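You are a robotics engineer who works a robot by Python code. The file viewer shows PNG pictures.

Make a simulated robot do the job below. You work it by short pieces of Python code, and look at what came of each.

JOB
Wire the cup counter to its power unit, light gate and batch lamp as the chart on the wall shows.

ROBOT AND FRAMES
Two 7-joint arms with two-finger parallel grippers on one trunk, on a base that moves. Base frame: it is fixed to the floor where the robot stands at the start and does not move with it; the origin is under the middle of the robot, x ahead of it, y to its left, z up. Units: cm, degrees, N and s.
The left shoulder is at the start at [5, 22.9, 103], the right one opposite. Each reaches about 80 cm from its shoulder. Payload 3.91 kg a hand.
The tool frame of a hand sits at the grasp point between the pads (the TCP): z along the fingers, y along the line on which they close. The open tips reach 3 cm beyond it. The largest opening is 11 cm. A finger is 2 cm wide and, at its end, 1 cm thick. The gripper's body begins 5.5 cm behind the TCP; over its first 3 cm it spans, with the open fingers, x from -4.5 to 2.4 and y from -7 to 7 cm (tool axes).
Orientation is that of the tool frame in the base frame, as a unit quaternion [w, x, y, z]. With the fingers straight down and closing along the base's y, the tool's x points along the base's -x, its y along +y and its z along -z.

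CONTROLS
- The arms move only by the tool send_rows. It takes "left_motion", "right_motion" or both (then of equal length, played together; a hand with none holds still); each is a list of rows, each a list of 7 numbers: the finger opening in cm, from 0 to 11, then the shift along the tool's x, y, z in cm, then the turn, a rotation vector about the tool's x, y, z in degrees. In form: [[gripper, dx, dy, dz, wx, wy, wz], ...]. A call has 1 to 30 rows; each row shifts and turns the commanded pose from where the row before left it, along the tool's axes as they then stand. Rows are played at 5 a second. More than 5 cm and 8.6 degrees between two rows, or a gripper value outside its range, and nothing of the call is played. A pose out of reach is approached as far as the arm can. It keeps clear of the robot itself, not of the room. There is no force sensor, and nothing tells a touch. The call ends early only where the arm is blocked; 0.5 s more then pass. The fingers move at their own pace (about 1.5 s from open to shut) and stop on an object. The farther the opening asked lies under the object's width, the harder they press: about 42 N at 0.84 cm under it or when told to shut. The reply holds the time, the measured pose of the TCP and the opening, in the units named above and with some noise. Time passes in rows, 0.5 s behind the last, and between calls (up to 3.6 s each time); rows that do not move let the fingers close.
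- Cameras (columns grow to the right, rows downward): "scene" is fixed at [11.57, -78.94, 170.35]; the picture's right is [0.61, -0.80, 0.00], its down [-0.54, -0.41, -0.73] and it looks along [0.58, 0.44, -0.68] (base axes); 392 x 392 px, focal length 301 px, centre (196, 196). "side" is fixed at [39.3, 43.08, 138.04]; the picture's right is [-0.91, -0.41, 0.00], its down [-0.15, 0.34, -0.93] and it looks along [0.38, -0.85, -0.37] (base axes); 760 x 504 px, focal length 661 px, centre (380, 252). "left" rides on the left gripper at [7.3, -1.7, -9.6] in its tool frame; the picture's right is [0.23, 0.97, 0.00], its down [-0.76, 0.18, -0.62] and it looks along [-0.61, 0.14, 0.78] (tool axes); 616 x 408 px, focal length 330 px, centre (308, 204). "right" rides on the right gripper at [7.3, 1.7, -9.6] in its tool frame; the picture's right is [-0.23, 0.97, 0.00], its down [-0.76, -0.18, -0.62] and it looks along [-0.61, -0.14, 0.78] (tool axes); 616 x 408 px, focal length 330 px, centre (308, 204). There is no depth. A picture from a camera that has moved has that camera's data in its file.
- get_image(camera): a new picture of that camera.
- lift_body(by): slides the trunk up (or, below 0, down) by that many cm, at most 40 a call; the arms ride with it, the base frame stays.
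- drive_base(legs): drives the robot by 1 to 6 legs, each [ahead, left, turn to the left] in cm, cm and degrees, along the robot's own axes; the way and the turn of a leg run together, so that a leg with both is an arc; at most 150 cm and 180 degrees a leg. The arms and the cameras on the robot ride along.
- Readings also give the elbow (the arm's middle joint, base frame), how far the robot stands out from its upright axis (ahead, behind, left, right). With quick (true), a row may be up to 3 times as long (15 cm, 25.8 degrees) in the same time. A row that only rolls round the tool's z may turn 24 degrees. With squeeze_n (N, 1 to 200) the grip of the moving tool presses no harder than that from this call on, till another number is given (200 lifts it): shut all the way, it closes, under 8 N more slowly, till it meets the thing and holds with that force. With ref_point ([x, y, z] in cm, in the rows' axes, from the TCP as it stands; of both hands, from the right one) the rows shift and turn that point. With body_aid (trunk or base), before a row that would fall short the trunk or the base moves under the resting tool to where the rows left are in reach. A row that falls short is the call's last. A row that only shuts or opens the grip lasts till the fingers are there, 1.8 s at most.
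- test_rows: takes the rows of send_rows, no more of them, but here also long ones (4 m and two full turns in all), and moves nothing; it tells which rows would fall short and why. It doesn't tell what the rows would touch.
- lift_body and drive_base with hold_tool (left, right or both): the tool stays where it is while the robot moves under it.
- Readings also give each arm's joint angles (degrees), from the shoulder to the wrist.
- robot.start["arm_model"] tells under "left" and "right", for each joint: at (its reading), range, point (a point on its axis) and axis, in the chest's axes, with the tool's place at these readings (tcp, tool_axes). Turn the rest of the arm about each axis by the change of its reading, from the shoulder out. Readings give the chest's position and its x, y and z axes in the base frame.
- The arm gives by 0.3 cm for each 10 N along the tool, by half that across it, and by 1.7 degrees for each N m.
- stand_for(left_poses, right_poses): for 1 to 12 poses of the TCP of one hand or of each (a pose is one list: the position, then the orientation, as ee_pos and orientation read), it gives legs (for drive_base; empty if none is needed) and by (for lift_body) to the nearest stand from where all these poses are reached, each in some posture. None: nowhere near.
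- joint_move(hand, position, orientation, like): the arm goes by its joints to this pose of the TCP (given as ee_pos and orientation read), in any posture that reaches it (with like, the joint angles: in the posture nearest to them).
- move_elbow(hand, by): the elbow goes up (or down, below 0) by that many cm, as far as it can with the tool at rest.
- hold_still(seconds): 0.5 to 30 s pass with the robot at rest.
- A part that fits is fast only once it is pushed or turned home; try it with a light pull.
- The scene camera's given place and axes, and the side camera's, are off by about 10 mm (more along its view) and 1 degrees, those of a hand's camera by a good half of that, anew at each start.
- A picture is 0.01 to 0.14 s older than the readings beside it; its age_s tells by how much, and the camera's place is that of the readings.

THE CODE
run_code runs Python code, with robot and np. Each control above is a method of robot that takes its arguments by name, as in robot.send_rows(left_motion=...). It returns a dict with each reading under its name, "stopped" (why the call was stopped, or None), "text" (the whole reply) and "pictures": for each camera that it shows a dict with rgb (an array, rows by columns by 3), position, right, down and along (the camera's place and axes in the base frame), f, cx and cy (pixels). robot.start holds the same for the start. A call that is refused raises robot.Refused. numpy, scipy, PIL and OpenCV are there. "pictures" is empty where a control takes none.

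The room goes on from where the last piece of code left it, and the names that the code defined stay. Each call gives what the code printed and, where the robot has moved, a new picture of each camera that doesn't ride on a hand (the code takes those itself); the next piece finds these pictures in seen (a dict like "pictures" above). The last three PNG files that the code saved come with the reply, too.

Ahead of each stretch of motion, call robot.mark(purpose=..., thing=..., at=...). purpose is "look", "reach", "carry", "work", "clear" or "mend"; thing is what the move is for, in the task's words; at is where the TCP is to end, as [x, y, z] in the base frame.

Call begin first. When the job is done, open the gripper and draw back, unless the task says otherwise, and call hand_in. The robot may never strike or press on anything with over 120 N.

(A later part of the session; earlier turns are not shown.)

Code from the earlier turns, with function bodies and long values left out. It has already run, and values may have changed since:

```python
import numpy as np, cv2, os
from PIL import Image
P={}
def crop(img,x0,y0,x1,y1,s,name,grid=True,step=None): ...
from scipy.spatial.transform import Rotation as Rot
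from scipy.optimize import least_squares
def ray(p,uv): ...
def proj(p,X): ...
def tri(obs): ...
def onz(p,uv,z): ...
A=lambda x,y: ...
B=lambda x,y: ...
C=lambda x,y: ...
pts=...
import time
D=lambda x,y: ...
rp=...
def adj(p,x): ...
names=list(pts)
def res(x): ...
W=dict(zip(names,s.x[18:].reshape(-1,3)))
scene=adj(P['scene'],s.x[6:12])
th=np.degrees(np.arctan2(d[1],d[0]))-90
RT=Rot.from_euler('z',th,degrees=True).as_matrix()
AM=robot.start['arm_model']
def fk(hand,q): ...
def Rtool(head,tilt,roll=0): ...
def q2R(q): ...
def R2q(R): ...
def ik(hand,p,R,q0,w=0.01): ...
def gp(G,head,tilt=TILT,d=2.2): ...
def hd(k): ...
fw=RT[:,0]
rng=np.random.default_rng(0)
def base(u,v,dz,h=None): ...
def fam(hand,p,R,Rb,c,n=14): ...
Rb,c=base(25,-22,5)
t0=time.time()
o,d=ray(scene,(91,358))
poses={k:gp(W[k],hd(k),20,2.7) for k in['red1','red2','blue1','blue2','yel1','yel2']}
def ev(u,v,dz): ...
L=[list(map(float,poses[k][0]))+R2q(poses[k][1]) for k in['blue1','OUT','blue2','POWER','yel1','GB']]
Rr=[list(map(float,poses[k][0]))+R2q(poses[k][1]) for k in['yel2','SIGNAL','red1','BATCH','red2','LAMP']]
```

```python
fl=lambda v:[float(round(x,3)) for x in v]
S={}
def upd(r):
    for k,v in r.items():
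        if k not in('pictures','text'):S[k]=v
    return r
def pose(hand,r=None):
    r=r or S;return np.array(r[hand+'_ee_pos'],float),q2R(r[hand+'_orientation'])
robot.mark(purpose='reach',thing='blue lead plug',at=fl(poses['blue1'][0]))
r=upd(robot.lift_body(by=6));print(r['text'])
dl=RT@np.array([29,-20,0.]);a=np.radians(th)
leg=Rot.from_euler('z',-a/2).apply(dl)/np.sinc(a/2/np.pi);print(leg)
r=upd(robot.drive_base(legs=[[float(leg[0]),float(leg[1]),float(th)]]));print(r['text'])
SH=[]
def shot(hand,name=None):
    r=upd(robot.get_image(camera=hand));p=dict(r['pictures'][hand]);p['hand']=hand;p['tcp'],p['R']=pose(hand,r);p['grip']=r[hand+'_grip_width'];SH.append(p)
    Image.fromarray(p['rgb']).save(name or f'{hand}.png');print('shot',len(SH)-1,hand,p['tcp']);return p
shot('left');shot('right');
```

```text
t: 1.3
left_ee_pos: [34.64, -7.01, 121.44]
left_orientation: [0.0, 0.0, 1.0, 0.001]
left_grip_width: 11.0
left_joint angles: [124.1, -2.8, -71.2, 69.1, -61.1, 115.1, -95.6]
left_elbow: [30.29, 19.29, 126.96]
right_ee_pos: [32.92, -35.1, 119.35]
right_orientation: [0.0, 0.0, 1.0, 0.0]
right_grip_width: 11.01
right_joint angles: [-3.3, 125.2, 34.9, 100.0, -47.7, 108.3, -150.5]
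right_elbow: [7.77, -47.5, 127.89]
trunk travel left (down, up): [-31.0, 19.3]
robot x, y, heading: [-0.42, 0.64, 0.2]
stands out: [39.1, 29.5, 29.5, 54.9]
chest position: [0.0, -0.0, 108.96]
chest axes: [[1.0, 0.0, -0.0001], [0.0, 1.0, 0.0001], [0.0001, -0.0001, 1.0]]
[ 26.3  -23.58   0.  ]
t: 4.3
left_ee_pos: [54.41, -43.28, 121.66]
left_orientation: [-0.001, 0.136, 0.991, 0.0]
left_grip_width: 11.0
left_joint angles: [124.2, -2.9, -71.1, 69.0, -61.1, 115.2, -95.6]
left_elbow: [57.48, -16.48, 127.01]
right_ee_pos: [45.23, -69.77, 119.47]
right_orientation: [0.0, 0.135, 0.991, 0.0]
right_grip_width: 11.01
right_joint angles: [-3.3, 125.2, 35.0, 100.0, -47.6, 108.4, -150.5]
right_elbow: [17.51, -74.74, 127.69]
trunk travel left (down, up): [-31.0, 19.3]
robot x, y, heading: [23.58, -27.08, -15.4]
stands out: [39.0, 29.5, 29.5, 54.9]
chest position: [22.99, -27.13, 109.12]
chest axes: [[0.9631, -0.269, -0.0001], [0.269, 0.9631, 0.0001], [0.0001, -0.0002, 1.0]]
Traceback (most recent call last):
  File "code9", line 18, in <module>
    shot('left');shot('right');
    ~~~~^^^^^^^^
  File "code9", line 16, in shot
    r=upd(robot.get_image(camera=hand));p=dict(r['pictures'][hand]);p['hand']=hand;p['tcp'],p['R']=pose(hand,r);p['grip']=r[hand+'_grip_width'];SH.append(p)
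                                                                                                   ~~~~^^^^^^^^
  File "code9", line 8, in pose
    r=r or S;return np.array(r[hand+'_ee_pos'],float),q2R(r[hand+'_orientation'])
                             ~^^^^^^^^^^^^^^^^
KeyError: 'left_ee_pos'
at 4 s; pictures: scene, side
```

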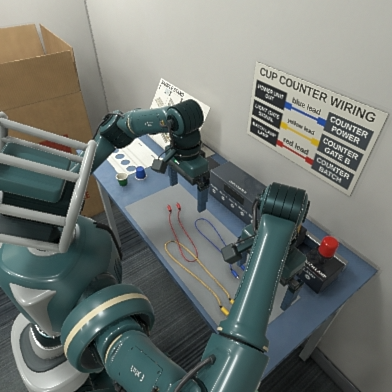

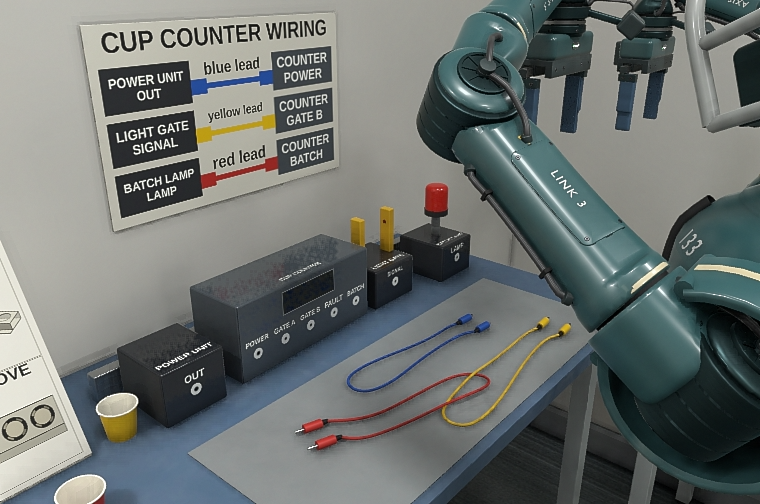

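```python
r=robot.get_image(camera='left');print(r.keys(),r['text'])
def shot(hand,name=None,save=True):
    r=robot.get_image(camera=hand);p=dict(r['pictures'][hand]);p['hand']=hand;p['tcp'],p['R']=pose(hand);p['grip']=S[hand+'_grip_width'];SH.append(p)
    if save:Image.fromarray(p['rgb']).save(name or f'{hand}.png')
    print('shot',len(SH)-1,hand,p['tcp']);return p
for h in('left','right'):
    p=shot(h)
    for i in range(4):
        q=robot.get_image(camera=h)['pictures'][h]
        print(np.round((q['position']-p['tcp'])@p['R'],3).tolist(),np.round(q['along']@p['R'],4).tolist(),np.round(q['right']@p['R'],4).tolist())
```

```text
dict_keys(['stopped', 'text', 'taken', 'pictures']) taken
shot 0 left [ 54.41 -43.28 121.66]
[7.217, -1.663, -9.425] [-0.6101, 0.142, 0.7795] [0.2259, 0.9742, -0.0006]
[7.217, -1.663, -9.425] [-0.6101, 0.142, 0.7795] [0.2259, 0.9742, -0.0006]
[7.217, -1.663, -9.425] [-0.6101, 0.142, 0.7795] [0.2259, 0.9742, -0.0006]
[7.217, -1.663, -9.425] [-0.6101, 0.142, 0.7795] [0.2259, 0.9742, -0.0006]
shot 1 right [ 45.23 -69.77 119.47]
[7.213, 1.682, -9.65] [-0.6073, -0.1428, 0.7814] [-0.2294, 0.9734, -0.0004]
[7.213, 1.682, -9.65] [-0.6073, -0.1428, 0.7814] [-0.2294, 0.9734, -0.0004]
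[7.213, 1.682, -9.65] [-0.6073, -0.1428, 0.7814] [-0.2294, 0.9734, -0.0004]
[7.213, 1.682, -9.65] [-0.6073, -0.1428, 0.7814] [-0.2294, 0.9734, -0.0004]
at 4 s; pictures: left.png, right.png
```

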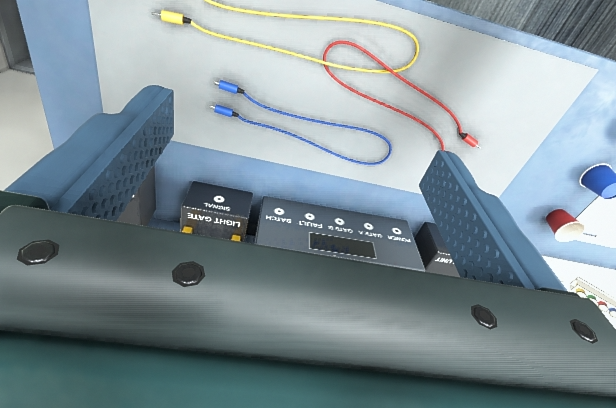

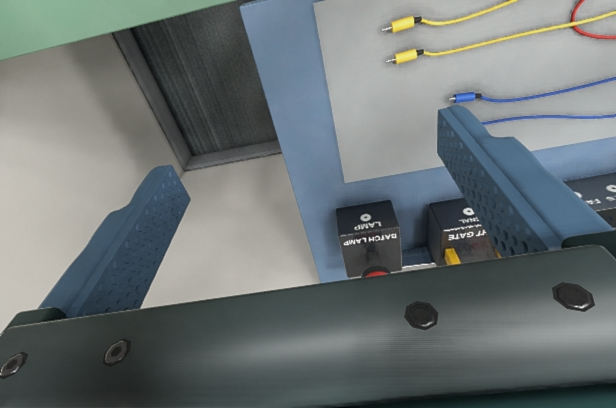

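```python
def chest():return np.array(S['chest axes']).T,np.array(S['chest position'])
def plan(hand,p,R,q0):
    Rb,c=chest();q,e=ik(hand,(p-c)@Rb,Rb.T@R,np.array(q0,float));return q,e
def preview(hand,q):
    Rb,c=chest();q0=np.array(S[hand+'_joint angles'])
    for s in np.linspace(0,1,9):
        t,R,el=fk(hand,q0+(q-q0)*s);print(round(s,2),(Rb@t+c)@RT,(Rb@R[:,2])@RT,(Rb@el+c)@RT)
p,R=poses['blue1'];ph=p-9*R[:,2]
q,e=plan('left',ph,R,[85,-8,-85,55,90,-75,-38]);print(q,e);preview('left',q)
for k in['blue1','blue2','blue1b','yel1','red2','SIGNAL','BATCH','FAULT','GB','GA','POWER']:print(k,proj(SH[0],W[k]))
crop(SH[0]['rgb'],140,0,490,270,4,'a.png');crop(SH[1]['rgb'],330,0,616,270,4,'b.png');
```

```text
[ 91.11  -2.37 -84.15  59.69  99.37 -79.04 -34.9 ] 0.00031961004736931605
0.0 [ 63.48 -28.1  121.66] [ 0. -0. -1.] [ 59.59  -1.6  127.  ]
0.12 [ 59.74 -35.94 122.09] [-0.36 -0.41 -0.84] [ 60.84  -1.6  125.1 ]
0.25 [ 58.93 -41.91 127.33] [-0.56 -0.72 -0.41] [ 61.95  -1.6  123.1 ]
0.38 [ 64.12 -45.25 133.23] [-0.42 -0.9   0.07] [ 62.92  -1.6  121.03]
0.5 [ 74.27 -45.96 134.57] [-0.01 -0.94  0.33] [ 63.72  -1.59 118.89]
0.62 [ 84.79 -44.56 128.53] [ 0.43 -0.88  0.2 ] [ 64.36  -1.58 116.7 ]
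0.75 [ 90.31 -41.74 116.54] [ 0.63 -0.74 -0.23] [ 64.85  -1.56 114.46]
0.88 [ 88.09 -38.05 103.53] [ 0.45 -0.56 -0.7 ] [ 65.16  -1.54 112.2 ]
1.0 [ 79.78 -33.67  94.88] [-0.04 -0.34 -0.94] [ 65.31  -1.51 109.92]
blue1 [225.03 116.26]
blue2 [229.74  91.91]
blue1b [237.08 119.96]
yel1 [173.3   23.45]
red2 [475.31 143.72]
SIGNAL [220.75 205.15]
BATCH [281.36 217.  ]
FAULT [312.25 221.86]
GB [342.02 226.72]
GA [371.47 231.49]
POWER [400.3  235.75]
at 4 s; pictures: a.png, b.png
```

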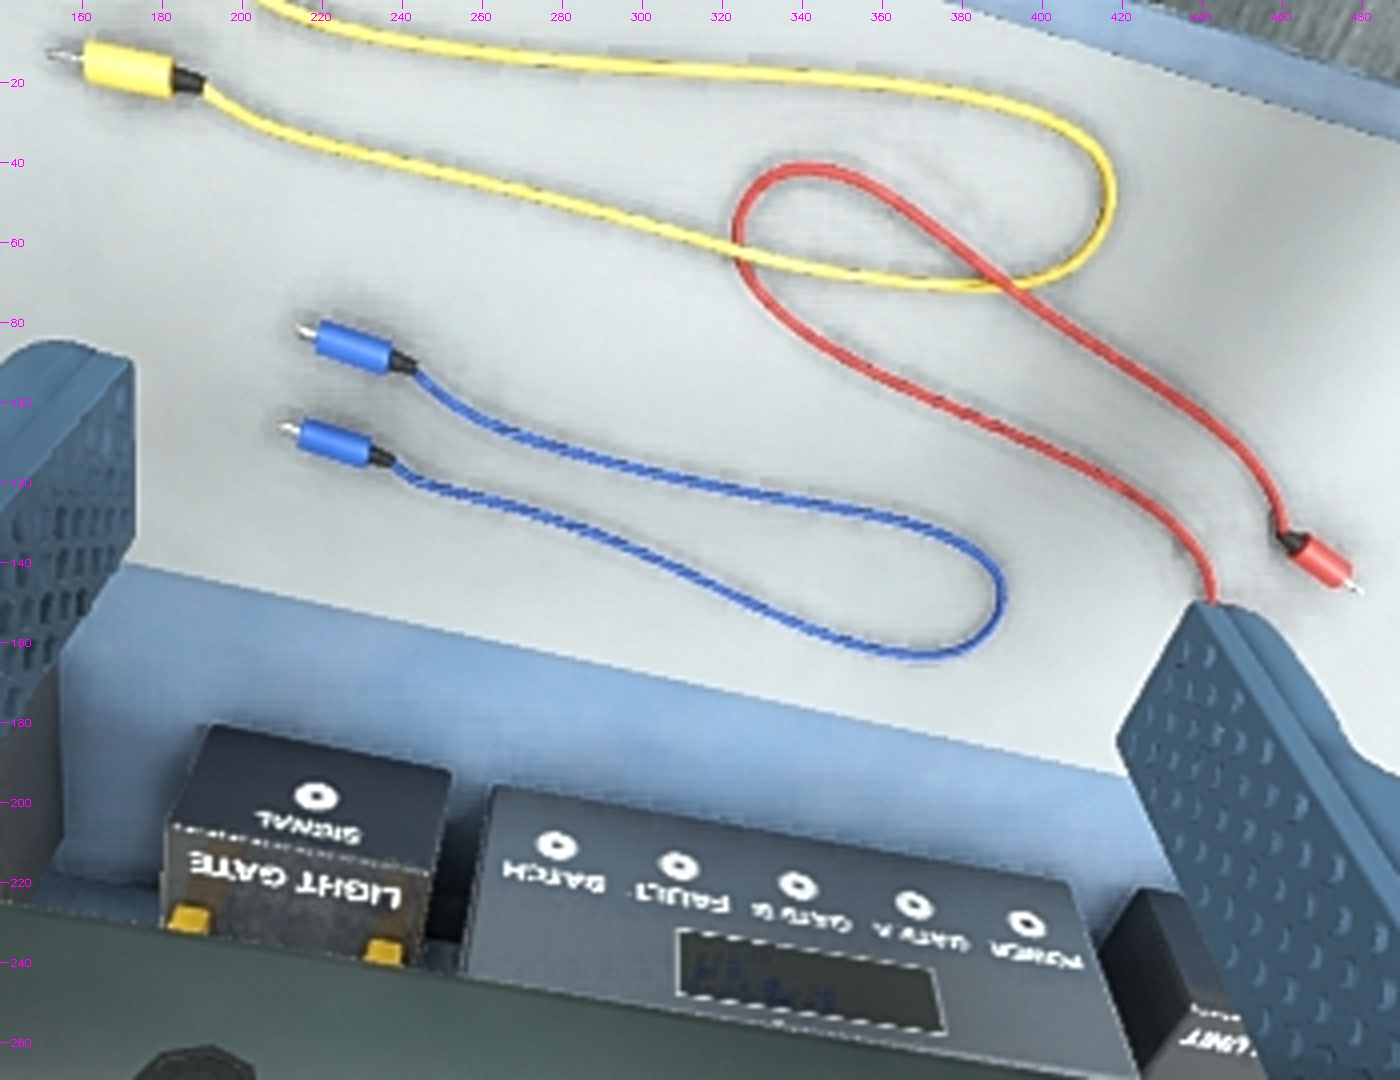

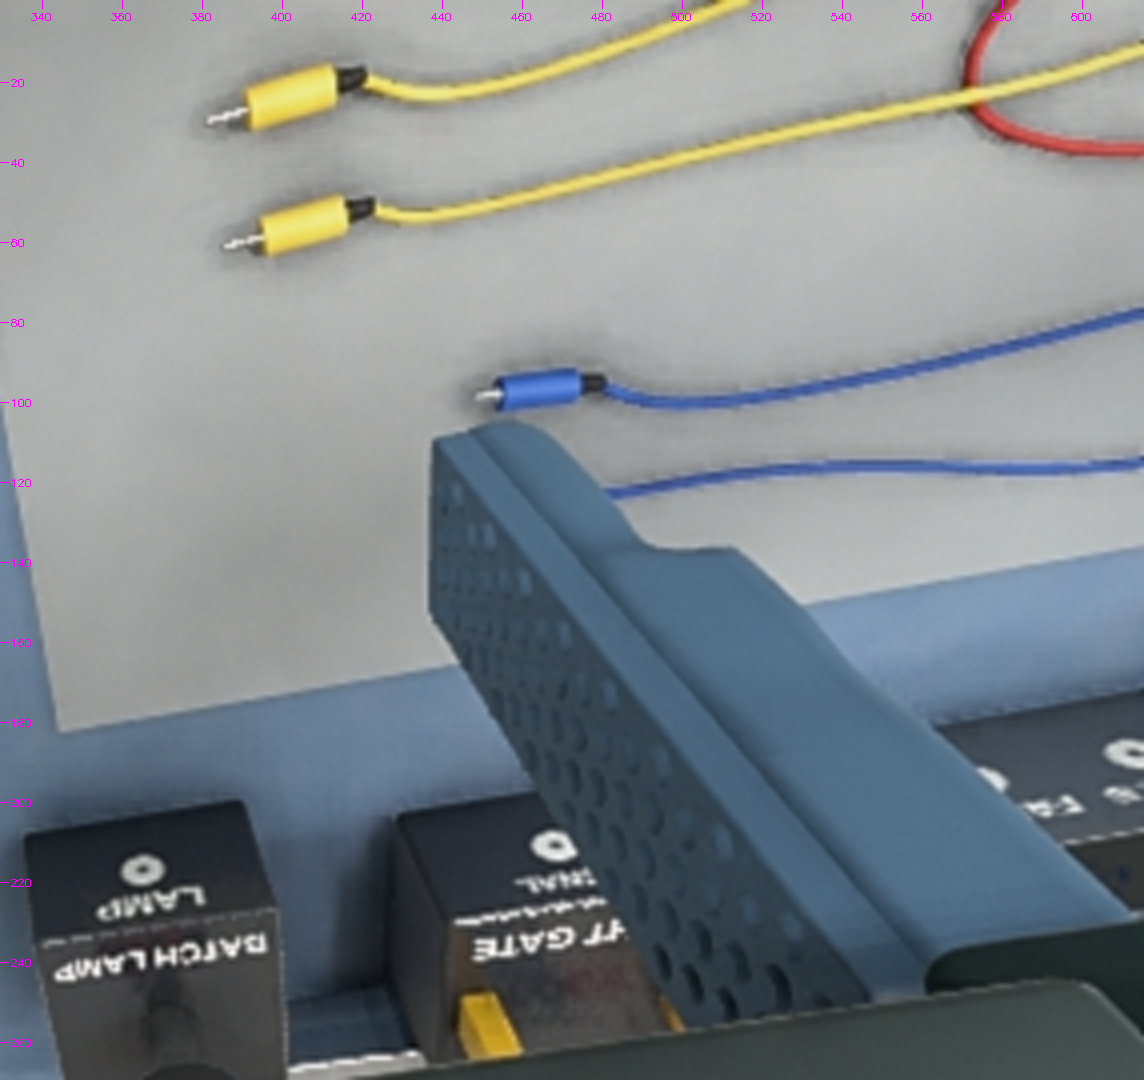

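```python
from scipy import ndimage as ndi
def shot(hand,name=None,save=True,n=6):
    ps=[robot.get_image(camera=hand)['pictures'][hand] for i in range(n)]
    p=dict(ps[-1]);p['rgb']=np.clip(np.mean([q['rgb'].astype(float) for q in ps[1:]],0)+.5,0,255).astype(np.uint8)
    p['hand']=hand;p['tcp'],p['R']=pose(hand);p['grip']=S[hand+'_grip_width'];SH.append(p)
    if save:Image.fromarray(p['rgb']).save(name or f'{hand}.png')
    print('shot',len(SH)-1,hand,p['tcp'],'grain',np.std(ps[0]['rgb'].astype(float)-ps[-1]['rgb']).round(2));return p
def up(p,uv,w,s=4):
    x0=int(max(0,uv[0]-w));y0=int(max(0,uv[1]-w));im=p['rgb'][y0:int(uv[1]+w),x0:int(uv[0]+w)]
    return cv2.resize(im,None,fx=s,fy=s,interpolation=cv2.INTER_CUBIC).astype(float),np.array([x0,y0]),s
def nearest(mask,c,amin=30):
    lab,n=ndi.label(mask);best=None
    for i in range(1,n+1):
        m=lab==i
        if m.sum()<amin:continue
        m=ndi.binary_fill_holes(m);yy,xx=np.nonzero(m);ce=np.array([xx.mean()+.5,yy.mean()+.5]);d=np.linalg.norm(ce-c)
        if best is None or d<best[0]:best=(d,ce,m)
    return best
def ring(p,uv,w=10):
    im,o,s=up(p,uv,w);g=im.mean(2);t=(np.percentile(g,30)+np.percentile(g,97))/2
    d,ce,m=nearest(g>t,(np.array(uv)-o)*s,150);return o+ce/s
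def cscore(im,col):
    r,g,b=[im[...,i] for i in range(3)]
    return {'b':(b-r)/(b+r+20),'y':((r+g)/2-b)/((r+g)/2+b+20),'r':(r-(g+b)/2)/(r+(g+b)/2+20)}[col]
def body(p,uv,col,w=16,t=0.22):
    im,o,s=up(p,uv,w);m=(cscore(im,col)>t)&(im.max(2)>75);m=ndi.binary_opening(m,iterations=5)
    d,ce,m=nearest(m,(np.array(uv)-o)*s,200);return o+ce/s
# observations: (camera id, point name, uv, sigma)
FIX={'side':P['side'],'scene':P['scene']}
P['right']['hand']='right';P['right']['tcp']=np.array([32.86,-34.98,113.39]);P['right']['R']=q2R([0,0,1,0]);P['right']['grip']=11
SH.append(P['right'])  # shot 2
OB=[]
socks=['OUT','POWER','GA','GB','FAULT','BATCH','SIGNAL','LAMP'];plugs=['red1','red2','blue1','blue2','yel1','yel2']
for k in names:
    if k.endswith('b') and k[:-1] in plugs:continue
    a,b=pts[k]
    if k in socks:a=ring(P['side'],a,9);print(k,a-pts[k][0])
    OB+=[('side',k,np.array(a),.4),('scene',k,np.array(b),.4)]
for k,uv in{'SIGNAL':(219,198),'BATCH':(279,210.5),'FAULT':(310,216),'GB':(339.5,221),'GA':(368.5,226),'POWER':(396.5,230.5)}.items():
    u=ring(SH[0],uv,8);OB.append((0,k,u,.25));print(0,k,u)
for i,dd in((0,{'blue1':(223.5,110.5),'blue2':(228.5,85.5),'yel1':(172,17),'red2':(470.5,140)}),(1,{'blue2':(464.5,96.5),'yel1':(406,56),'yel2':(402.5,24)}),(2,{k:rp[k] for k in('red2','blue1','blue2')})):
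    for k,uv in dd.items():
        u=body(SH[i],uv,k[0]);OB.append((i,k,u,.35));print(i,k,u,u-uv)
OB.append((1,'LAMP',ring(SH[1],(365.5,217),8),.25));OB.append((1,'mat_br',np.array([344.7,182.7]),.5))
crop(SH[1]['rgb'],140,150,220,220,10,'a.png');crop(SH[1]['rgb'],420,95,490,165,10,'b.png');
a=crop(SH[0]['rgb'],140,75,200,145,10,'c.png');b=crop(SH[0]['rgb'],405,135,465,205,10,'c.png');Image.fromarray(np.hstack([a,b])).save('c.png')
```

```text
OUT [ 0.26 -0.16]
POWER [-0.05 -0.11]
GA [0.29 0.07]
GB [0.08 0.17]
FAULT [ 0.21 -0.1 ]
BATCH [0.3  0.14]
SIGNAL [0.27 0.18]
LAMP [0.01 0.04]
0 SIGNAL [219.11 199.22]
0 BATCH [279.22 211.51]
0 FAULT [309.81 216.66]
0 GB [339.56 221.59]
0 GA [368.59 226.41]
0 POWER [396.78 231.12]
0 blue1 [224.   110.87] [0.5  0.37]
0 blue2 [228.66  87.07] [0.16 1.57]
0 yel1 [172.16  20.55] [0.16 3.55]
0 red2 [471.5  138.49] [ 1.   -1.51]
1 blue2 [465.24  97.4 ] [0.74 0.9 ]
1 yel1 [406.06  56.3 ] [0.06 0.3 ]
1 yel2 [402.64  24.29] [0.14 0.29]
2 red2 [459.06 259.35] [-0.44  0.85]
2 blue1 [235.63 267.92] [0.63 0.17]
2 blue2 [235.71 253.21] [0.46 0.71]
at 4 s; pictures: a.png, b.png, c.png
```

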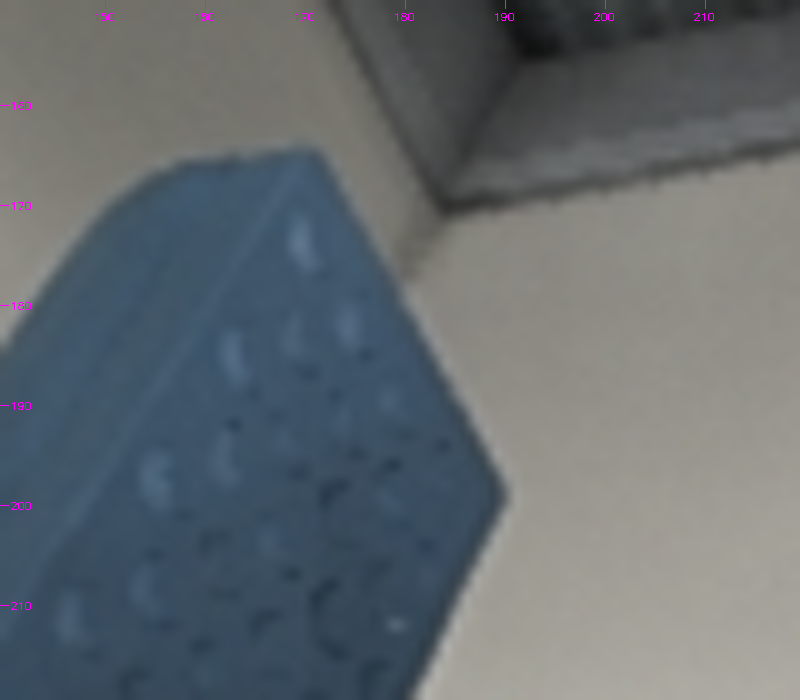

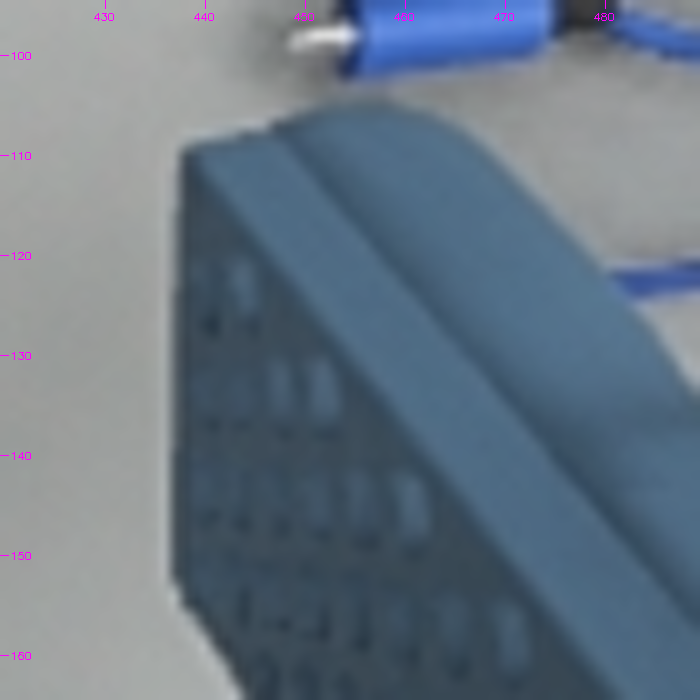

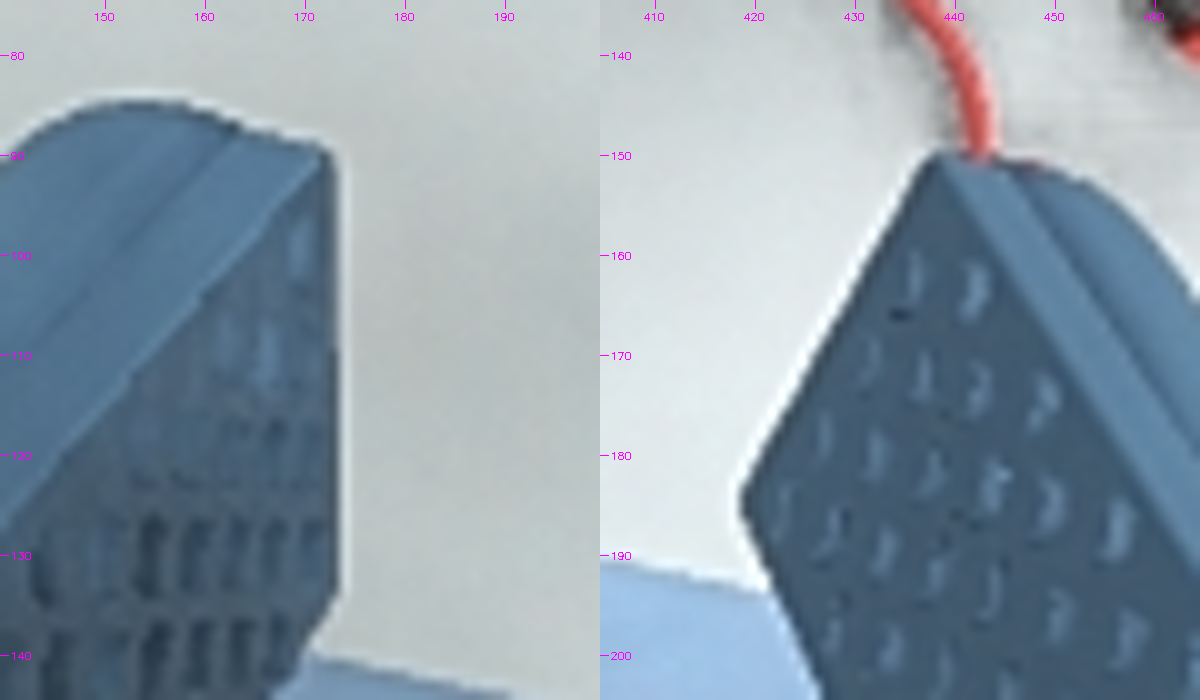

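```python
OB=[o for o in OB if not(isinstance(o[0],int) and o[1] in plugs)]
for i,dd in((0,{'blue1':(223.5,110.75),'blue2':(228.5,86.3),'yel1':(172,17.25),'red2':(470.5,140)}),(1,{'blue2':(464.5,97.5),'yel1':(406.2,56.2),'yel2':(403,24.3)}),(2,{k:rp[k] for k in('red2','blue1','blue2')})):
    for k,uv in dd.items():OB.append((i,k,np.array(uv),.4))
# finger corners: hand, x sign, y, uv
FC=[('right',1,-5.5,(171.5,164.6)),('right',-1,-5.5,(190.9,199.6)),('right',1,5.5,(438.1,109.9)),('right',-1,5.5,(437.1,153.2)),
('left',1,-5.5,(173.3,90.0)),('left',-1,-5.5,(174.0,134.7)),('left',1,5.5,(438.5,150.0)),('left',-1,5.5,(418.8,185.6))]
def nominal(hand):
    sg=1 if hand=='right' else -1
    al=np.array([-.6075,-sg*.1422,.7815]);al/=np.linalg.norm(al);ri=np.cross([0,0,1.],al)*-1;ri/=np.linalg.norm(ri)
    return dict(position=np.array([7.27,sg*1.7,-9.6]),right=ri,down=np.cross(al,ri),along=al,f=330.2,cx=308.,cy=204.)
NOM={h:nominal(h) for h in('left','right')};print(NOM['left'])
def mount(p,m):
    M=np.stack([p['right'],p['down'],p['along']],1);U,_,V=np.linalg.svd(M);M=U@V
    q=dict(p);q['position']=p['position']+M@m[:3];M=M@Rot.from_rotvec(np.radians(m[3:6])).as_matrix()
    q['right'],q['down'],q['along']=M.T;return q
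MT={'left':np.zeros(6),'right':np.zeros(6)};FX={'side':np.zeros(6),'scene':np.zeros(6)};FG=np.array([1.,3.]);DS={}
def cam(i):
    if isinstance(i,str):return adj(FIX[i],FX[i])
    return adj(mount(SH[i],MT[SH[i]['hand']]),DS.get(i,np.zeros(6)))
def tcam(h):return mount(NOM[h],MT[h])
SP,SR=0.05,0.08
def BA(verbose=True):
    global FG
    ks=sorted({o[1] for o in OB});ids=sorted({o[0] for o in OB if isinstance(o[0],int)})
    by={}
    for o in OB:by.setdefault(o[0],[]).append(o)
    pk={c:(np.array([ks.index(o[1]) for o in l]),np.array([o[2] for o in l],float),np.array([o[3] for o in l])[:,None]) for c,l in by.items()}
    x0=np.r_[FX['side'],FX['scene'],MT['left'],MT['right'],FG,np.concatenate([DS.get(i,np.zeros(6)) for i in ids]),np.concatenate([W[k] for k in ks])]
    n0=26+6*len(ids)
    def put(x):
        global FG
        FX['side'],FX['scene'],MT['left'],MT['right']=x[:24].reshape(4,6).copy();FG=x[24:26].copy()
        for j,i in enumerate(ids):DS[i]=x[26+6*j:32+6*j].copy()
        return x[n0:].reshape(-1,3)
    def f(x):
        X=put(x);r=[((proj(cam(c),X[j])-uv)/sg).ravel() for c,(j,uv,sg) in pk.items()]
        tc={h:tcam(h) for h in MT}
        r+=[(proj(tc[h],[sx*FG[0],y,FG[1]])-uv)/.6 for h,sx,y,uv in FC]
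        r+=[x[:12]/np.tile([.7]*3+[.6]*3,2),x[12:24]/np.tile([.35]*3+[.4]*3,2),(FG-[1,3])/.04,x[26:n0]/np.tile([SP]*3+[SR]*3,len(ids))]
        for grp,s in((socks,.02),([k for k in ks if k[:3] in('red','blu','yel') and not k.endswith('h')],.03),(['cnt_tl','cnt_tr','cnt_btr','cnt_btl'],.1),(['mat_bl','mat_br'],.1)):
            z=X[[ks.index(k) for k in grp],2];r.append((z-z.mean())/s)
        Cc=X[[ks.index(k) for k in['POWER','GA','GB','FAULT','BATCH']]];r.append((np.diff(Cc,2,axis=0)/.02).ravel())
        return np.concatenate(r)
    s=least_squares(f,x0,loss='soft_l1',f_scale=1.5,max_nfev=25);X=put(s.x)
    cov=np.linalg.pinv(s.jac.T@s.jac);sd=np.sqrt(np.diag(cov))[n0:].reshape(-1,3)
    for k,v in zip(ks,X):W[k]=v.copy()
    print('rms',np.sqrt(np.mean(s.fun**2)).round(2),'MT',MT,'FG',FG)
    if verbose:
        for k,d in zip(ks,sd):
            if k in socks or k[:3] in('red','blu','yel'):print(k,W[k],W[k]@RT,d)
        print('DS',{i:DS[i] for i in ids})
    for o in OB:
        e=proj(cam(o[0]),W[o[1]])-o[2]
        if np.abs(e).max()>3*o[3]:print('out',o[0],o[1],e)
    print('fingers',[np.round(proj(tcam(h),[sx*FG[0],y,FG[1]])-uv,1).tolist() for h,sx,y,uv in FC])
BA()
```

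```text
{'position': array([ 7.27, -1.7 , -9.6 ]), 'right': array([ 0.23,  0.97, -0.  ]), 'down': array([-0.76,  0.18, -0.62]), 'along': array([-0.61,  0.14,  0.78]), 'f': 330.2, 'cx': 308.0, 'cy': 204.0}
rms 0.55 MT {'left': array([-0.13,  0.6 ,  0.45, -0.23,  0.5 , -0.34]), 'right': array([ 0.23,  0.03,  0.55,  0.33,  0.05, -0.38])} FG [0.96 2.85]
BATCH [ 85.27 -49.31  86.52] [ 94.92 -26.3   86.52] [0.26 0.17 0.26]
FAULT [ 86.66 -43.94  86.52] [ 94.93 -20.75  86.52] [0.27 0.18 0.26]
GA [ 89.46 -33.21  86.52] [94.93 -9.66 86.52] [0.29 0.2  0.26]
GB [ 88.06 -38.58  86.52] [ 94.93 -15.21  86.52] [0.28 0.19 0.26]
LAMP [ 75.36 -74.91  86.52] [ 91.77 -53.57  86.52] [0.24 0.18 0.26]
OUT [ 93.3  -16.63  86.52] [94.49  7.35 86.52] [0.32 0.25 0.26]
POWER [ 90.85 -27.85  86.52] [94.93 -4.12 86.52] [0.3  0.22 0.26]
SIGNAL [ 82.14 -59.36  86.52] [ 94.43 -36.81  86.52] [0.25 0.19 0.27]
blue1 [ 67.75 -56.45  83.24] [ 79.77 -37.61  83.24] [0.2  0.17 0.26]
blue2 [ 64.13 -55.06  83.23] [ 75.91 -37.17  83.23] [0.19 0.16 0.26]
red1 [ 77.18 -19.68  83.24] [79.65  0.35 83.24] [0.26 0.24 0.26]
red2 [ 74.04 -17.47  83.24] [76.05  1.7  83.24] [0.24 0.24 0.26]
yel1 [ 55.09 -60.55  83.25] [ 68.54 -44.76  83.25] [0.17 0.15 0.26]
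yel2 [ 51.35 -59.72  83.24] [ 64.71 -44.9   83.24] [0.16 0.14 0.26]
DS {0: array([-0.02, -0.  ,  0.02, -0.  ,  0.  ,  0.05]), 1: array([-0.04,  0.03, -0.01,  0.03,  0.11,  0.06]), 2: array([ 0.04, -0.02,  0.01, -0.03, -0.07, -0.06])}
fingers [[-0.1, 0.1], [0.2, 0.0], [-0.2, -0.2], [0.1, 0.1], [0.3, -0.2], [0.1, -0.0], [-0.2, 0.2], [-0.2, 0.0]]
at 4 s; pictures: none, as the robot has not moved
```

```python
import inspect
p,R=gp(W['blue1'],-111.5,20,2.6);ph=p-11*R[:,2]
q,e=plan('left',ph,R,[85,-8,-85,55,90,-75,-38]);print(q,e)
robot.mark(purpose='reach',thing='blue lead plug',at=fl(p))
try:
    r=upd(robot.joint_move(hand='left',position=fl(ph),orientation=R2q(R),like=fl(q)));print(r['text'])
    shot('left');
except robot.Refused as e:print('refused',e)
```

```text
[ 92.38  -1.74 -83.93  59.1  100.45 -79.95 -35.36] 0.00031676429412008173
t: 9.5
left_ee_pos: [69.43, -52.25, 95.96]
left_orientation: [0.097, 0.813, 0.556, -0.143]
left_grip_width: 11.0
left_joint angles: [91.9, -1.7, -83.2, 59.3, 99.6, -80.5, -35.1]
left_elbow: [63.18, -17.68, 110.2]
right_ee_pos: [45.24, -69.79, 119.48]
right_orientation: [0.0, 0.136, 0.991, 0.0]
right_grip_width: 11.01
right_joint angles: [-3.4, 125.0, 35.1, 100.2, -47.8, 108.3, -150.3]
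right_elbow: [17.71, -75.11, 127.7]
trunk travel left (down, up): [-31.0, 19.3]
robot x, y, heading: [23.6, -27.1, -15.4]
stands out: [58.7, 29.5, 29.5, 55.0]
chest position: [23.05, -27.19, 109.17]
chest axes: [[0.9631, -0.2691, 0.0], [0.2691, 0.9631, 0.0001], [-0.0001, -0.0001, 1.0]]
shot 3 left [ 69.43 -52.25  95.96] grain 2.05
at 9 s; pictures: scene, side, left.png
```

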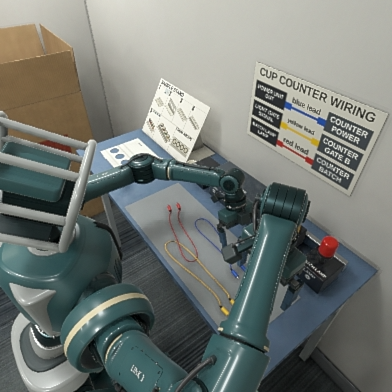

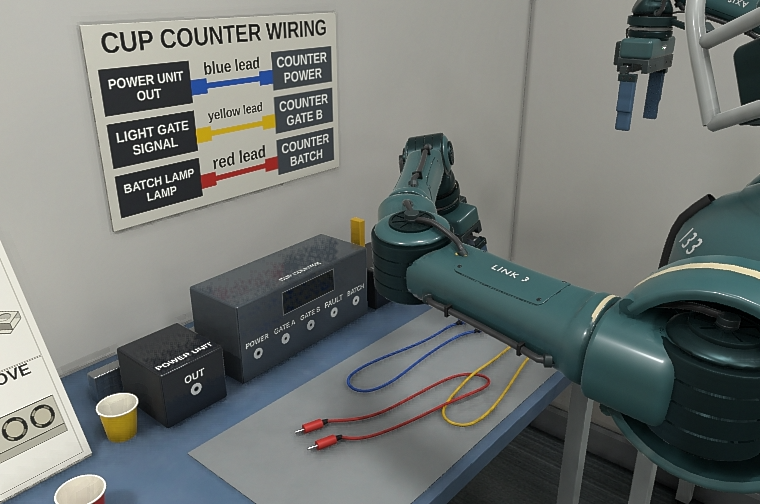

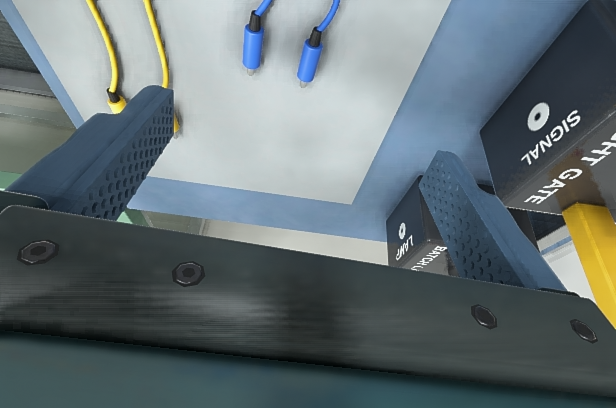

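```python
from scipy.spatial import ConvexHull
def circ(c,a,r,n=48):
    a=a/np.linalg.norm(a);e1=np.cross(a,[0.1,0.2,1.]);e1/=np.linalg.norm(e1);e2=np.cross(a,e1);t=np.linspace(0,2*np.pi,n,endpoint=False)
    return c+r*(np.outer(np.cos(t),e1)+np.outer(np.sin(t),e2))
def sil(p,c,a,L,r):
    q=proj(p,np.vstack([circ(c+a*L/2,a,r),circ(c-a*L/2,a,r)]));return ConvexHull(q)
def axis(h,e=0):
    h,e=np.radians([h,e]);return np.array([np.cos(h)*np.cos(e),np.sin(h)*np.cos(e),np.sin(e)])
def chroma(im,col):
    r,g,b=[im[...,i] for i in range(3)]
    return {'b':b-r,'y':(r+g)/2-b,'r':r-(g+b)/2}[col]
def outline(p,uv,col,w=40,op=3):
    im,o,s=up(p,uv,w);g=chroma(im,col);c=((np.array(uv)-o)*s).astype(int)
    v=np.median(g[c[1]-12:c[1]+12,c[0]-12:c[0]+12]);bg=np.median(g)
    m=ndi.binary_opening(g>bg+(v-bg)*.42,iterations=op);d,ce,m=nearest(m,c,200)
    cs=max(cv2.findContours(m.astype(np.uint8),cv2.RETR_EXTERNAL,cv2.CHAIN_APPROX_NONE)[0],key=len)[:,0,:]
    return o+(cs[::2]+.5)/s
def sdist(h,q):return (q@h.equations[:,:2].T+h.equations[:,2]).max(1)
def overlay(p,polys,x0,y0,x1,y1,s,name,marks=()):
    im=crop(p['rgb'],x0,y0,x1,y1,s,name)
    for q in polys:cv2.polylines(im,[np.round((np.asarray(q)-[x0,y0])*s*16).astype(np.int32)],True,(0,255,0),1,cv2.LINE_AA,4)
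    for q in marks:cv2.drawMarker(im,tuple(np.round((np.asarray(q)-[x0,y0])*s).astype(int).tolist()),(255,0,0),cv2.MARKER_CROSS,9,1)
    Image.fromarray(im).save(name);return im
def fitplug(i,uv,col,z,h0,dims=None,w=40):
    p=cam(i);q=outline(p,uv,col,w);c0=onz(p,uv,z)
    def f(x):
        L,r=dims or x[3:5];return sdist(sil(p,np.r_[x[:2],z],axis(x[2]),L,r),q)+.12
    s=least_squares(f,np.r_[c0[:2],h0] if dims else np.r_[c0[:2],h0,2.8,.7],loss='cauchy',f_scale=.4,diff_step=1e-4)
    L,r=dims or s.x[3:5];c=np.r_[s.x[:2],z];H=sil(p,c,axis(s.x[2]),L,r)
    print(i,col,'c',c,'head %.2f'%s.x[2],'dims',np.round([L,r],3),'med',np.median(np.abs(f(s.x))).round(2))
    return c,s.x[2],proj(p,c),H.points[H.vertices]
o1=fitplug(3,(310,62),'b',83.3,-112);o2=fitplug(3,(253,48),'b',83.3,-112)
overlay(SH[3],[o1[3],o2[3]],220,0,360,105,8,'a.png',[o1[2],o2[2]])
crop(SH[3]['rgb'],330,80,616,290,4,'b.png')
for k in['SIGNAL','LAMP','mat_br','blue1','blue2']:print(k,proj(cam(3),W[k]))
print(o1[2],o2[2],ring(SH[3],(538,116),20),ring(SH[3],(402,230),10))
```

```text
3 b c [ 67.9  -56.02  83.3 ] head -111.55 dims [2.35 0.58] med 0.1
3 b c [ 64.4  -54.67  83.3 ] head -111.24 dims [2.37 0.57] med 0.11
SIGNAL [538.06 122.84]
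LAMP [402.67 235.24]
mat_br [351.18 207.88]
blue1 [307.72  67.34]
blue2 [250.35  53.1 ]
[308.84  62.  ] [252.37  47.87] [538.53 116.77] [402.27 231.09]
at 9 s; pictures: a.png, b.png
```

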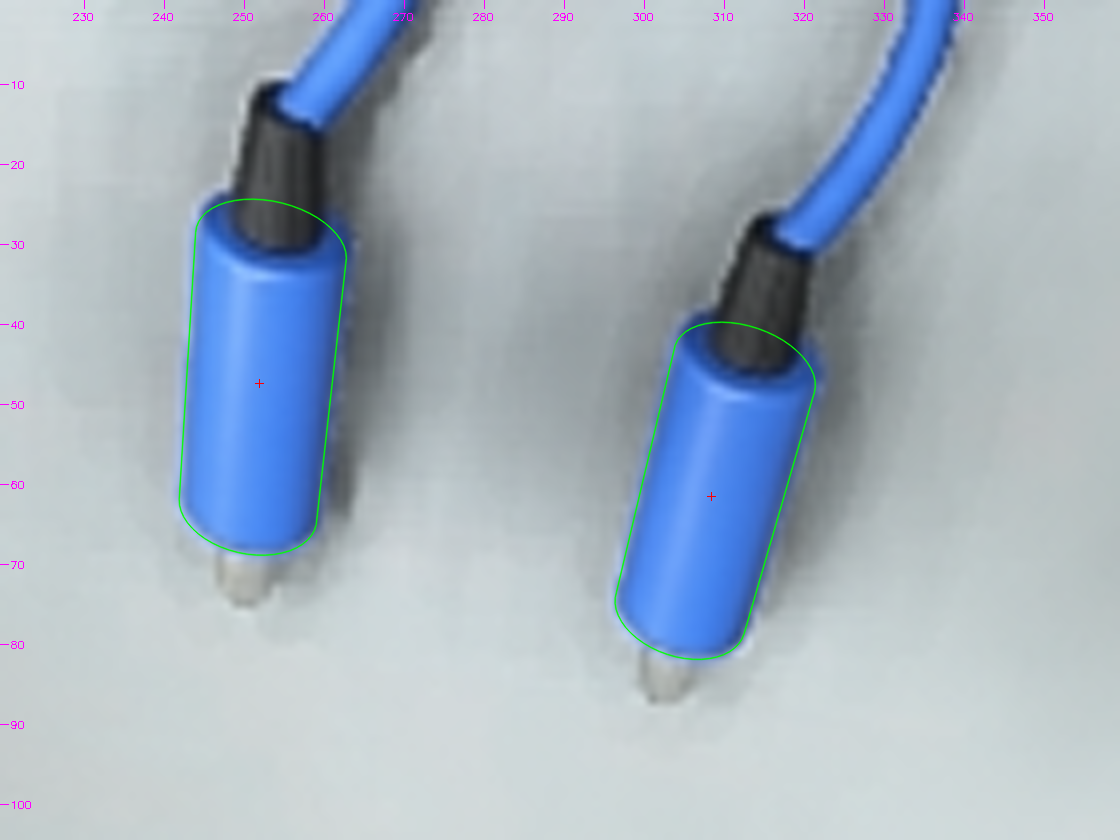

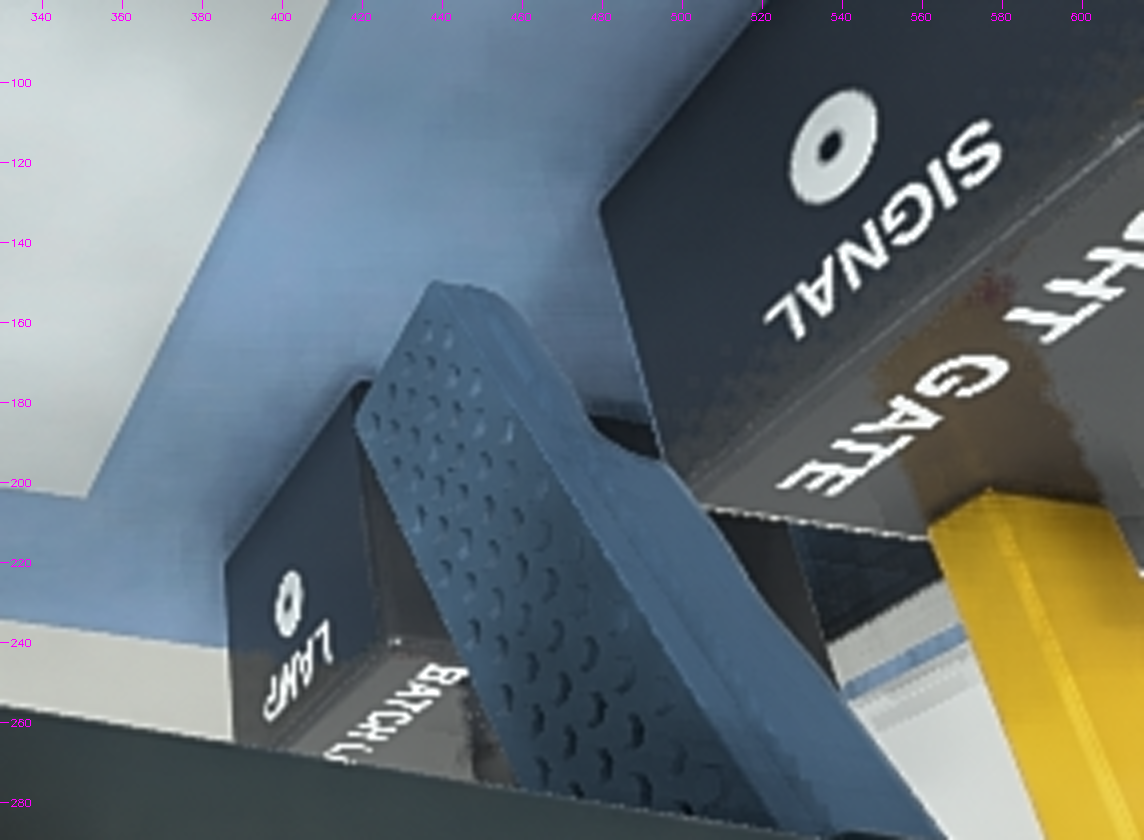

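```python
OB+=[(3,'blue1',o1[2],.3),(3,'blue2',o2[2],.3),(3,'SIGNAL',ring(SH[3],(538,116),20),.3),(3,'LAMP',ring(SH[3],(402,230),10),.3),(3,'mat_br',np.array([351.8,204.3]),.6)]
FGS=np.array([.04,.3])
def BA(verbose=True):
    global FG
    ks=sorted({o[1] for o in OB});ids=sorted({o[0] for o in OB if isinstance(o[0],int)})
    by={}
    for o in OB:by.setdefault(o[0],[]).append(o)
    pk={c:(np.array([ks.index(o[1]) for o in l]),np.array([o[2] for o in l],float),np.array([o[3] for o in l])[:,None]) for c,l in by.items()}
    x0=np.r_[FX['side'],FX['scene'],MT['left'],MT['right'],FG,np.concatenate([DS.get(i,np.zeros(6)) for i in ids]),np.concatenate([W[k] for k in ks])]
    n0=26+6*len(ids)
    def put(x):
        global FG
        FX['side'],FX['scene'],MT['left'],MT['right']=x[:24].reshape(4,6).copy();FG=x[24:26].copy()
        for j,i in enumerate(ids):DS[i]=x[26+6*j:32+6*j].copy()
        return x[n0:].reshape(-1,3)
    def f(x):
        X=put(x);r=[((proj(cam(c),X[j])-uv)/sg).ravel() for c,(j,uv,sg) in pk.items()]
        tc={h:tcam(h) for h in MT}
        r+=[(proj(tc[h],[sx*FG[0],y,FG[1]])-uv)/.6 for h,sx,y,uv in FC]
        r+=[x[:12]/np.tile([.7]*3+[.6]*3,2),x[12:24]/np.tile([.35]*3+[.4]*3,2),(FG-[1,3])/FGS,x[26:n0]/np.tile([SP]*3+[SR]*3,len(ids))]
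        for grp,s in((socks,.02),([k for k in ks if k[:3] in('red','blu','yel') and not k.endswith('h')],.03),(['cnt_tl','cnt_tr','cnt_btr','cnt_btl'],.1),(['mat_bl','mat_br'],.1)):
            z=X[[ks.index(k) for k in grp],2];r.append((z-z.mean())/s)
        Cc=X[[ks.index(k) for k in['POWER','GA','GB','FAULT','BATCH']]];r.append((np.diff(Cc,2,axis=0)/.02).ravel())
        return np.concatenate(r)
    s=least_squares(f,x0,loss='soft_l1',f_scale=1.5,max_nfev=25);X=put(s.x)
    cov=np.linalg.pinv(s.jac.T@s.jac);sd=np.sqrt(np.diag(cov))[n0:].reshape(-1,3)
    for k,v in zip(ks,X):W[k]=v.copy()
    print('rms',np.sqrt(np.mean(s.fun**2)).round(2),'MT',MT,'FG',FG)
    for k,d in zip(ks,sd):
        if (verbose is True and(k in socks or k[:3] in('red','blu','yel','mat'))) or(isinstance(verbose,list) and k in verbose):print(k,W[k],W[k]@RT,d)
    print('DS',{i:DS[i] for i in ids[-4:]})
    for o in OB:
        e=proj(cam(o[0]),W[o[1]])-o[2]
        if np.abs(e).max()>3*o[3]:print('out',o[0],o[1],e)
    print('fingers',np.abs([proj(tcam(h),[sx*FG[0],y,FG[1]])-uv for h,sx,y,uv in FC]).max().round(2))
BA()
p=SH[3];print((p['position']-p['tcp'])@p['R'])
```

```text
rms 0.46 MT {'left': array([-0.19,  0.68,  0.38, -0.17,  0.72, -0.26]), 'right': array([ 0.23,  0.16,  0.49,  0.61,  0.06, -0.42])} FG [0.96 2.75]
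BATCH [ 85.59 -49.22  86.1 ] [ 95.22 -26.13  86.1 ] [0.1  0.1  0.23]
FAULT [ 87.01 -43.8   86.1 ] [ 95.23 -20.52  86.1 ] [0.11 0.1  0.23]
GA [ 89.85 -32.96  86.1 ] [95.25 -9.31 86.1 ] [0.12 0.11 0.23]
GB [ 88.43 -38.38  86.1 ] [ 95.24 -14.92  86.1 ] [0.11 0.1  0.23]
LAMP [ 75.5  -75.02  86.1 ] [ 91.93 -53.63  86.1 ] [0.1  0.11 0.23]
OUT [ 93.76 -16.23  86.1 ] [94.83  7.86 86.1 ] [0.17 0.15 0.23]
POWER [ 91.27 -27.53  86.1 ] [95.26 -3.71 86.1 ] [0.13 0.12 0.23]
SIGNAL [ 82.42 -59.36  86.1 ] [ 94.69 -36.74  86.1 ] [0.09 0.1  0.23]
blue1 [ 67.87 -56.4   82.83] [ 79.87 -37.53  82.83] [0.07 0.09 0.22]
blue2 [ 64.25 -55.01  82.82] [ 76.02 -37.09  82.82] [0.07 0.08 0.22]
mat_bl [89.88 -9.   81.97] [89.26 13.88 81.97] [0.18 0.17 0.25]
mat_br [ 70.07 -76.05  82.  ] [ 86.94 -56.    82.  ] [0.11 0.13 0.24]
red1 [ 77.46 -19.29  82.83] [79.82  0.8  82.83] [0.13 0.14 0.22]
red2 [ 74.28 -17.05  82.82] [76.18  2.16 82.82] [0.12 0.12 0.22]
yel1 [ 55.11 -60.54  82.83] [ 68.55 -44.74  82.83] [0.07 0.09 0.22]
yel2 [ 51.33 -59.68  82.83] [ 64.68 -44.87  82.83] [0.08 0.09 0.22]
DS {0: array([-0.02,  0.  ,  0.01, -0.  ,  0.03,  0.02]), 1: array([-0.03, -0.01, -0.03, -0.03,  0.13, -0.  ]), 2: array([ 0.03,  0.01, -0.  ,  0.05, -0.05, -0.  ]), 3: array([ 0.02,  0.  ,  0.02, -0.03, -0.01,  0.03])}
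fingers 0.29
[ 7.43 -1.65 -9.62]
at 9 s; pictures: none, as the robot has not moved
```

```python
t0_,R0_=np.array([34.55,-6.98,115.59]),q2R([0,0,1,0])
sc=cam('side')
for nm,uv in{'box_bl':(668,226.5),'box_br':(698,229),'body_bl':(703,257.5),'tip':(698,382)}.items():
    o,d=ray(sc,uv);o=(o-t0_)@R0_;d=d@R0_
    print(nm,[np.round(o+d*(y-o[1])/d[1],2).tolist() for y in((1,2,3) if 'box' in nm else(5,6,6.5))])
CMD={'left':(ph.copy(),R.copy())}
def campose(i):
    p=SH[i];n=NOM[p['hand']];M=np.stack([p['right'],p['down'],p['along']],1);U,_,V=np.linalg.svd(M);M=U@V
    Rt=M@np.stack([n['right'],n['down'],n['along']],1).T;return p['position']-Rt@n['position'],Rt
def dpose(a,b):return (a[0]-b[0]),np.degrees(Rot.from_matrix(a[1]@b[1].T).as_rotvec())
print('cam-cmd',dpose(campose(3),CMD['left']),'read-cmd',dpose(pose('left'),CMD['left']))
from scipy.interpolate import CubicSpline,PchipInterpolator
from scipy.spatial.transform import Slerp
def mkrows(hand,wps,grip,vmax=3.5,wmax=7.,nmin=3,g0=None):
    p0,R0=CMD[hand];Ps=np.array([p0]+[w[0] for w in wps]);Rs=Rot.from_matrix([R0]+[w[1] for w in wps])
    seg=np.maximum(np.linalg.norm(np.diff(Ps,axis=0),axis=1)/vmax,np.degrees((Rs[:-1].inv()*Rs[1:]).magnitude())/wmax)+1e-4
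    T=np.r_[0,np.cumsum(seg)];sp=PchipInterpolator(T,Ps);sl=Slerp(T,Rs)
    n=max(nmin,int(np.ceil(T[-1]))+2)
    while True:
        v=np.minimum(1,np.minimum(np.arange(n)+.7,n-np.arange(n)-.5)/2.5);tt=np.minimum(np.cumsum(v)/v.sum()*T[-1],T[-1])
        rows=[];pp,Rp=p0,R0
        for j,t in enumerate(tt):
            pn,Rn=sp(t),sl(t).as_matrix();g=grip(t/T[-1]) if callable(grip) else grip
            rows.append([float(g)]+[float(x) for x in np.r_[(pn-pp)@Rp,np.degrees(Rot.from_matrix(Rp.T@Rn).as_rotvec())]]);pp,Rp=pn,Rn
        a=np.array(rows)
        if np.linalg.norm(a[:,1:4],axis=1).max()<min(4.9,vmax*1.3) and np.linalg.norm(a[:,4:],axis=1).max()<8.4:return rows
        n+=1
def brief(hand,r):
    print('t',r['t'],'stopped',r['stopped'],'pos',np.array(r[hand+'_ee_pos']),'tab',np.array(r[hand+'_ee_pos'])@RT,'err',*dpose(pose(hand),CMD[hand]),'grip',r[hand+'_grip_width'],'q',r[hand+'_joint angles'],'elb',np.array(r[hand+'_elbow'])@RT)
def go(hand,wps,grip,test=False,hold=0,**k):
    rows=mkrows(hand,wps,grip,**k);rows+=[[rows[-1][0]]+[0.]*6]*hold
    if test:print(len(rows),robot.test_rows(**{hand+'_motion':rows})['text']);return
    r=upd(robot.send_rows(**{hand+'_motion':rows}));CMD[hand]=(np.array(wps[-1][0],float),wps[-1][1]);brief(hand,r)
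    if r['stopped']:print(r['text'])
    return r
def grip(hand,g):
    r=upd(robot.send_rows(**{hand+'_motion':[[float(g)]+[0.]*6]}));brief(hand,r);return r
TILT=15;RB=.6;LB=2.4
def grasp_pose(c,head,clear=.08,back=.15,tilt=None):
    tilt=TILT if tilt is None else tilt
    R=Rtool(head,tilt);tipc=np.array(c)-axis(head)*back;tipc[2]=c[2]-RB+clear+np.sin(np.radians(tilt))*1.0
    return tipc-R[:,2]*(FG[1]+.04),R
pg,Rg=grasp_pose(W['blue1'],-111.5);print(pg)
go('left',[(pg-2.5*Rg[:,2],Rg)],2.6,test=True)
```

```text
box_bl [[-4.38, 1.0, -5.37], [-4.39, 2.0, -5.7], [-4.4, 3.0, -6.03]]
box_br [[-2.42, 1.0, -5.46], [-2.48, 2.0, -5.79], [-2.53, 3.0, -6.12]]
body_bl [[-2.03, 5.0, -4.88], [-2.09, 6.0, -5.25], [-2.13, 6.5, -5.44]]
tip [[-0.82, 5.0, 4.43], [-0.91, 6.0, 3.85], [-0.96, 6.5, 3.56]]
cam-cmd (array([ 0.02,  0.01, -0.09]), array([ 0.12,  0.05, -0.04])) read-cmd (array([-0.03, -0.13, -0.06]), array([0.12, 0.03, 0.22]))
[ 68.19 -55.59  85.26]
5 every row is in reach
at 9 s; pictures: scene, side
```

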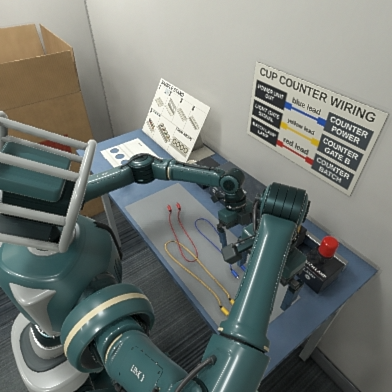

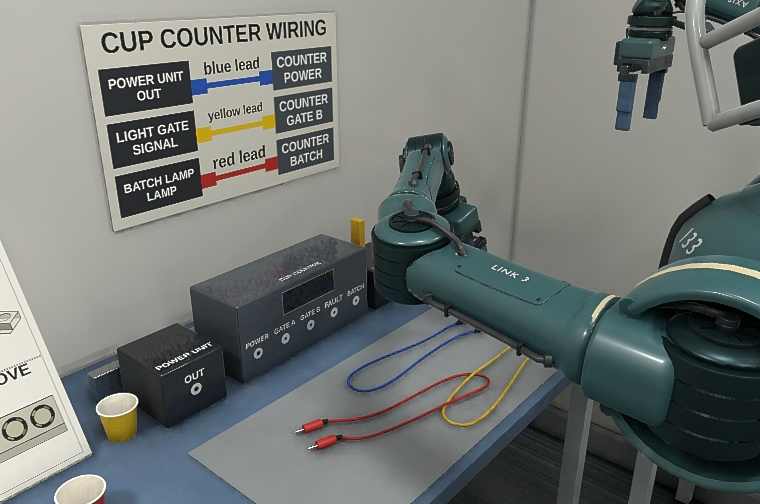

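```python
TILT=19
pg,Rg=grasp_pose(W['blue1'],-111.5)
robot.mark(purpose='reach',thing='blue lead plug',at=fl(pg))
go('left',[(pg+[0,0,2.4]-axis(-111.5)*.6,Rg)],2.8,vmax=2.0)
p=shot('left');i=len(SH)-1;print('cam-cmd',dpose(campose(i),CMD['left']))
print(proj(cam(i),W['blue1']),proj(cam(i),W['blue2']))
crop(p['rgb'],200,70,400,230,6,'a.png');
```

```text
t 11.1 stopped None pos [ 68.44 -54.84  87.72] tab [ 80.03 -35.88  87.72] err [-0.04  0.01  0.05] [ 0.02 -0.06 -0.05] grip 2.78 q [83.9, -7.6, -86.5, 52.9, 93.8, -74.4, -37.1] elb [ 64.92  -4.58 106.11]
shot 4 left [ 68.44 -54.84  87.72] grain 1.19
cam-cmd (array([-0.03,  0.  , -0.13]), array([ 0.13, -0.15, -0.05]))
[308.63 120.77] [226.4  102.59]
at 11 s; pictures: scene, side, left.png, a.png
```

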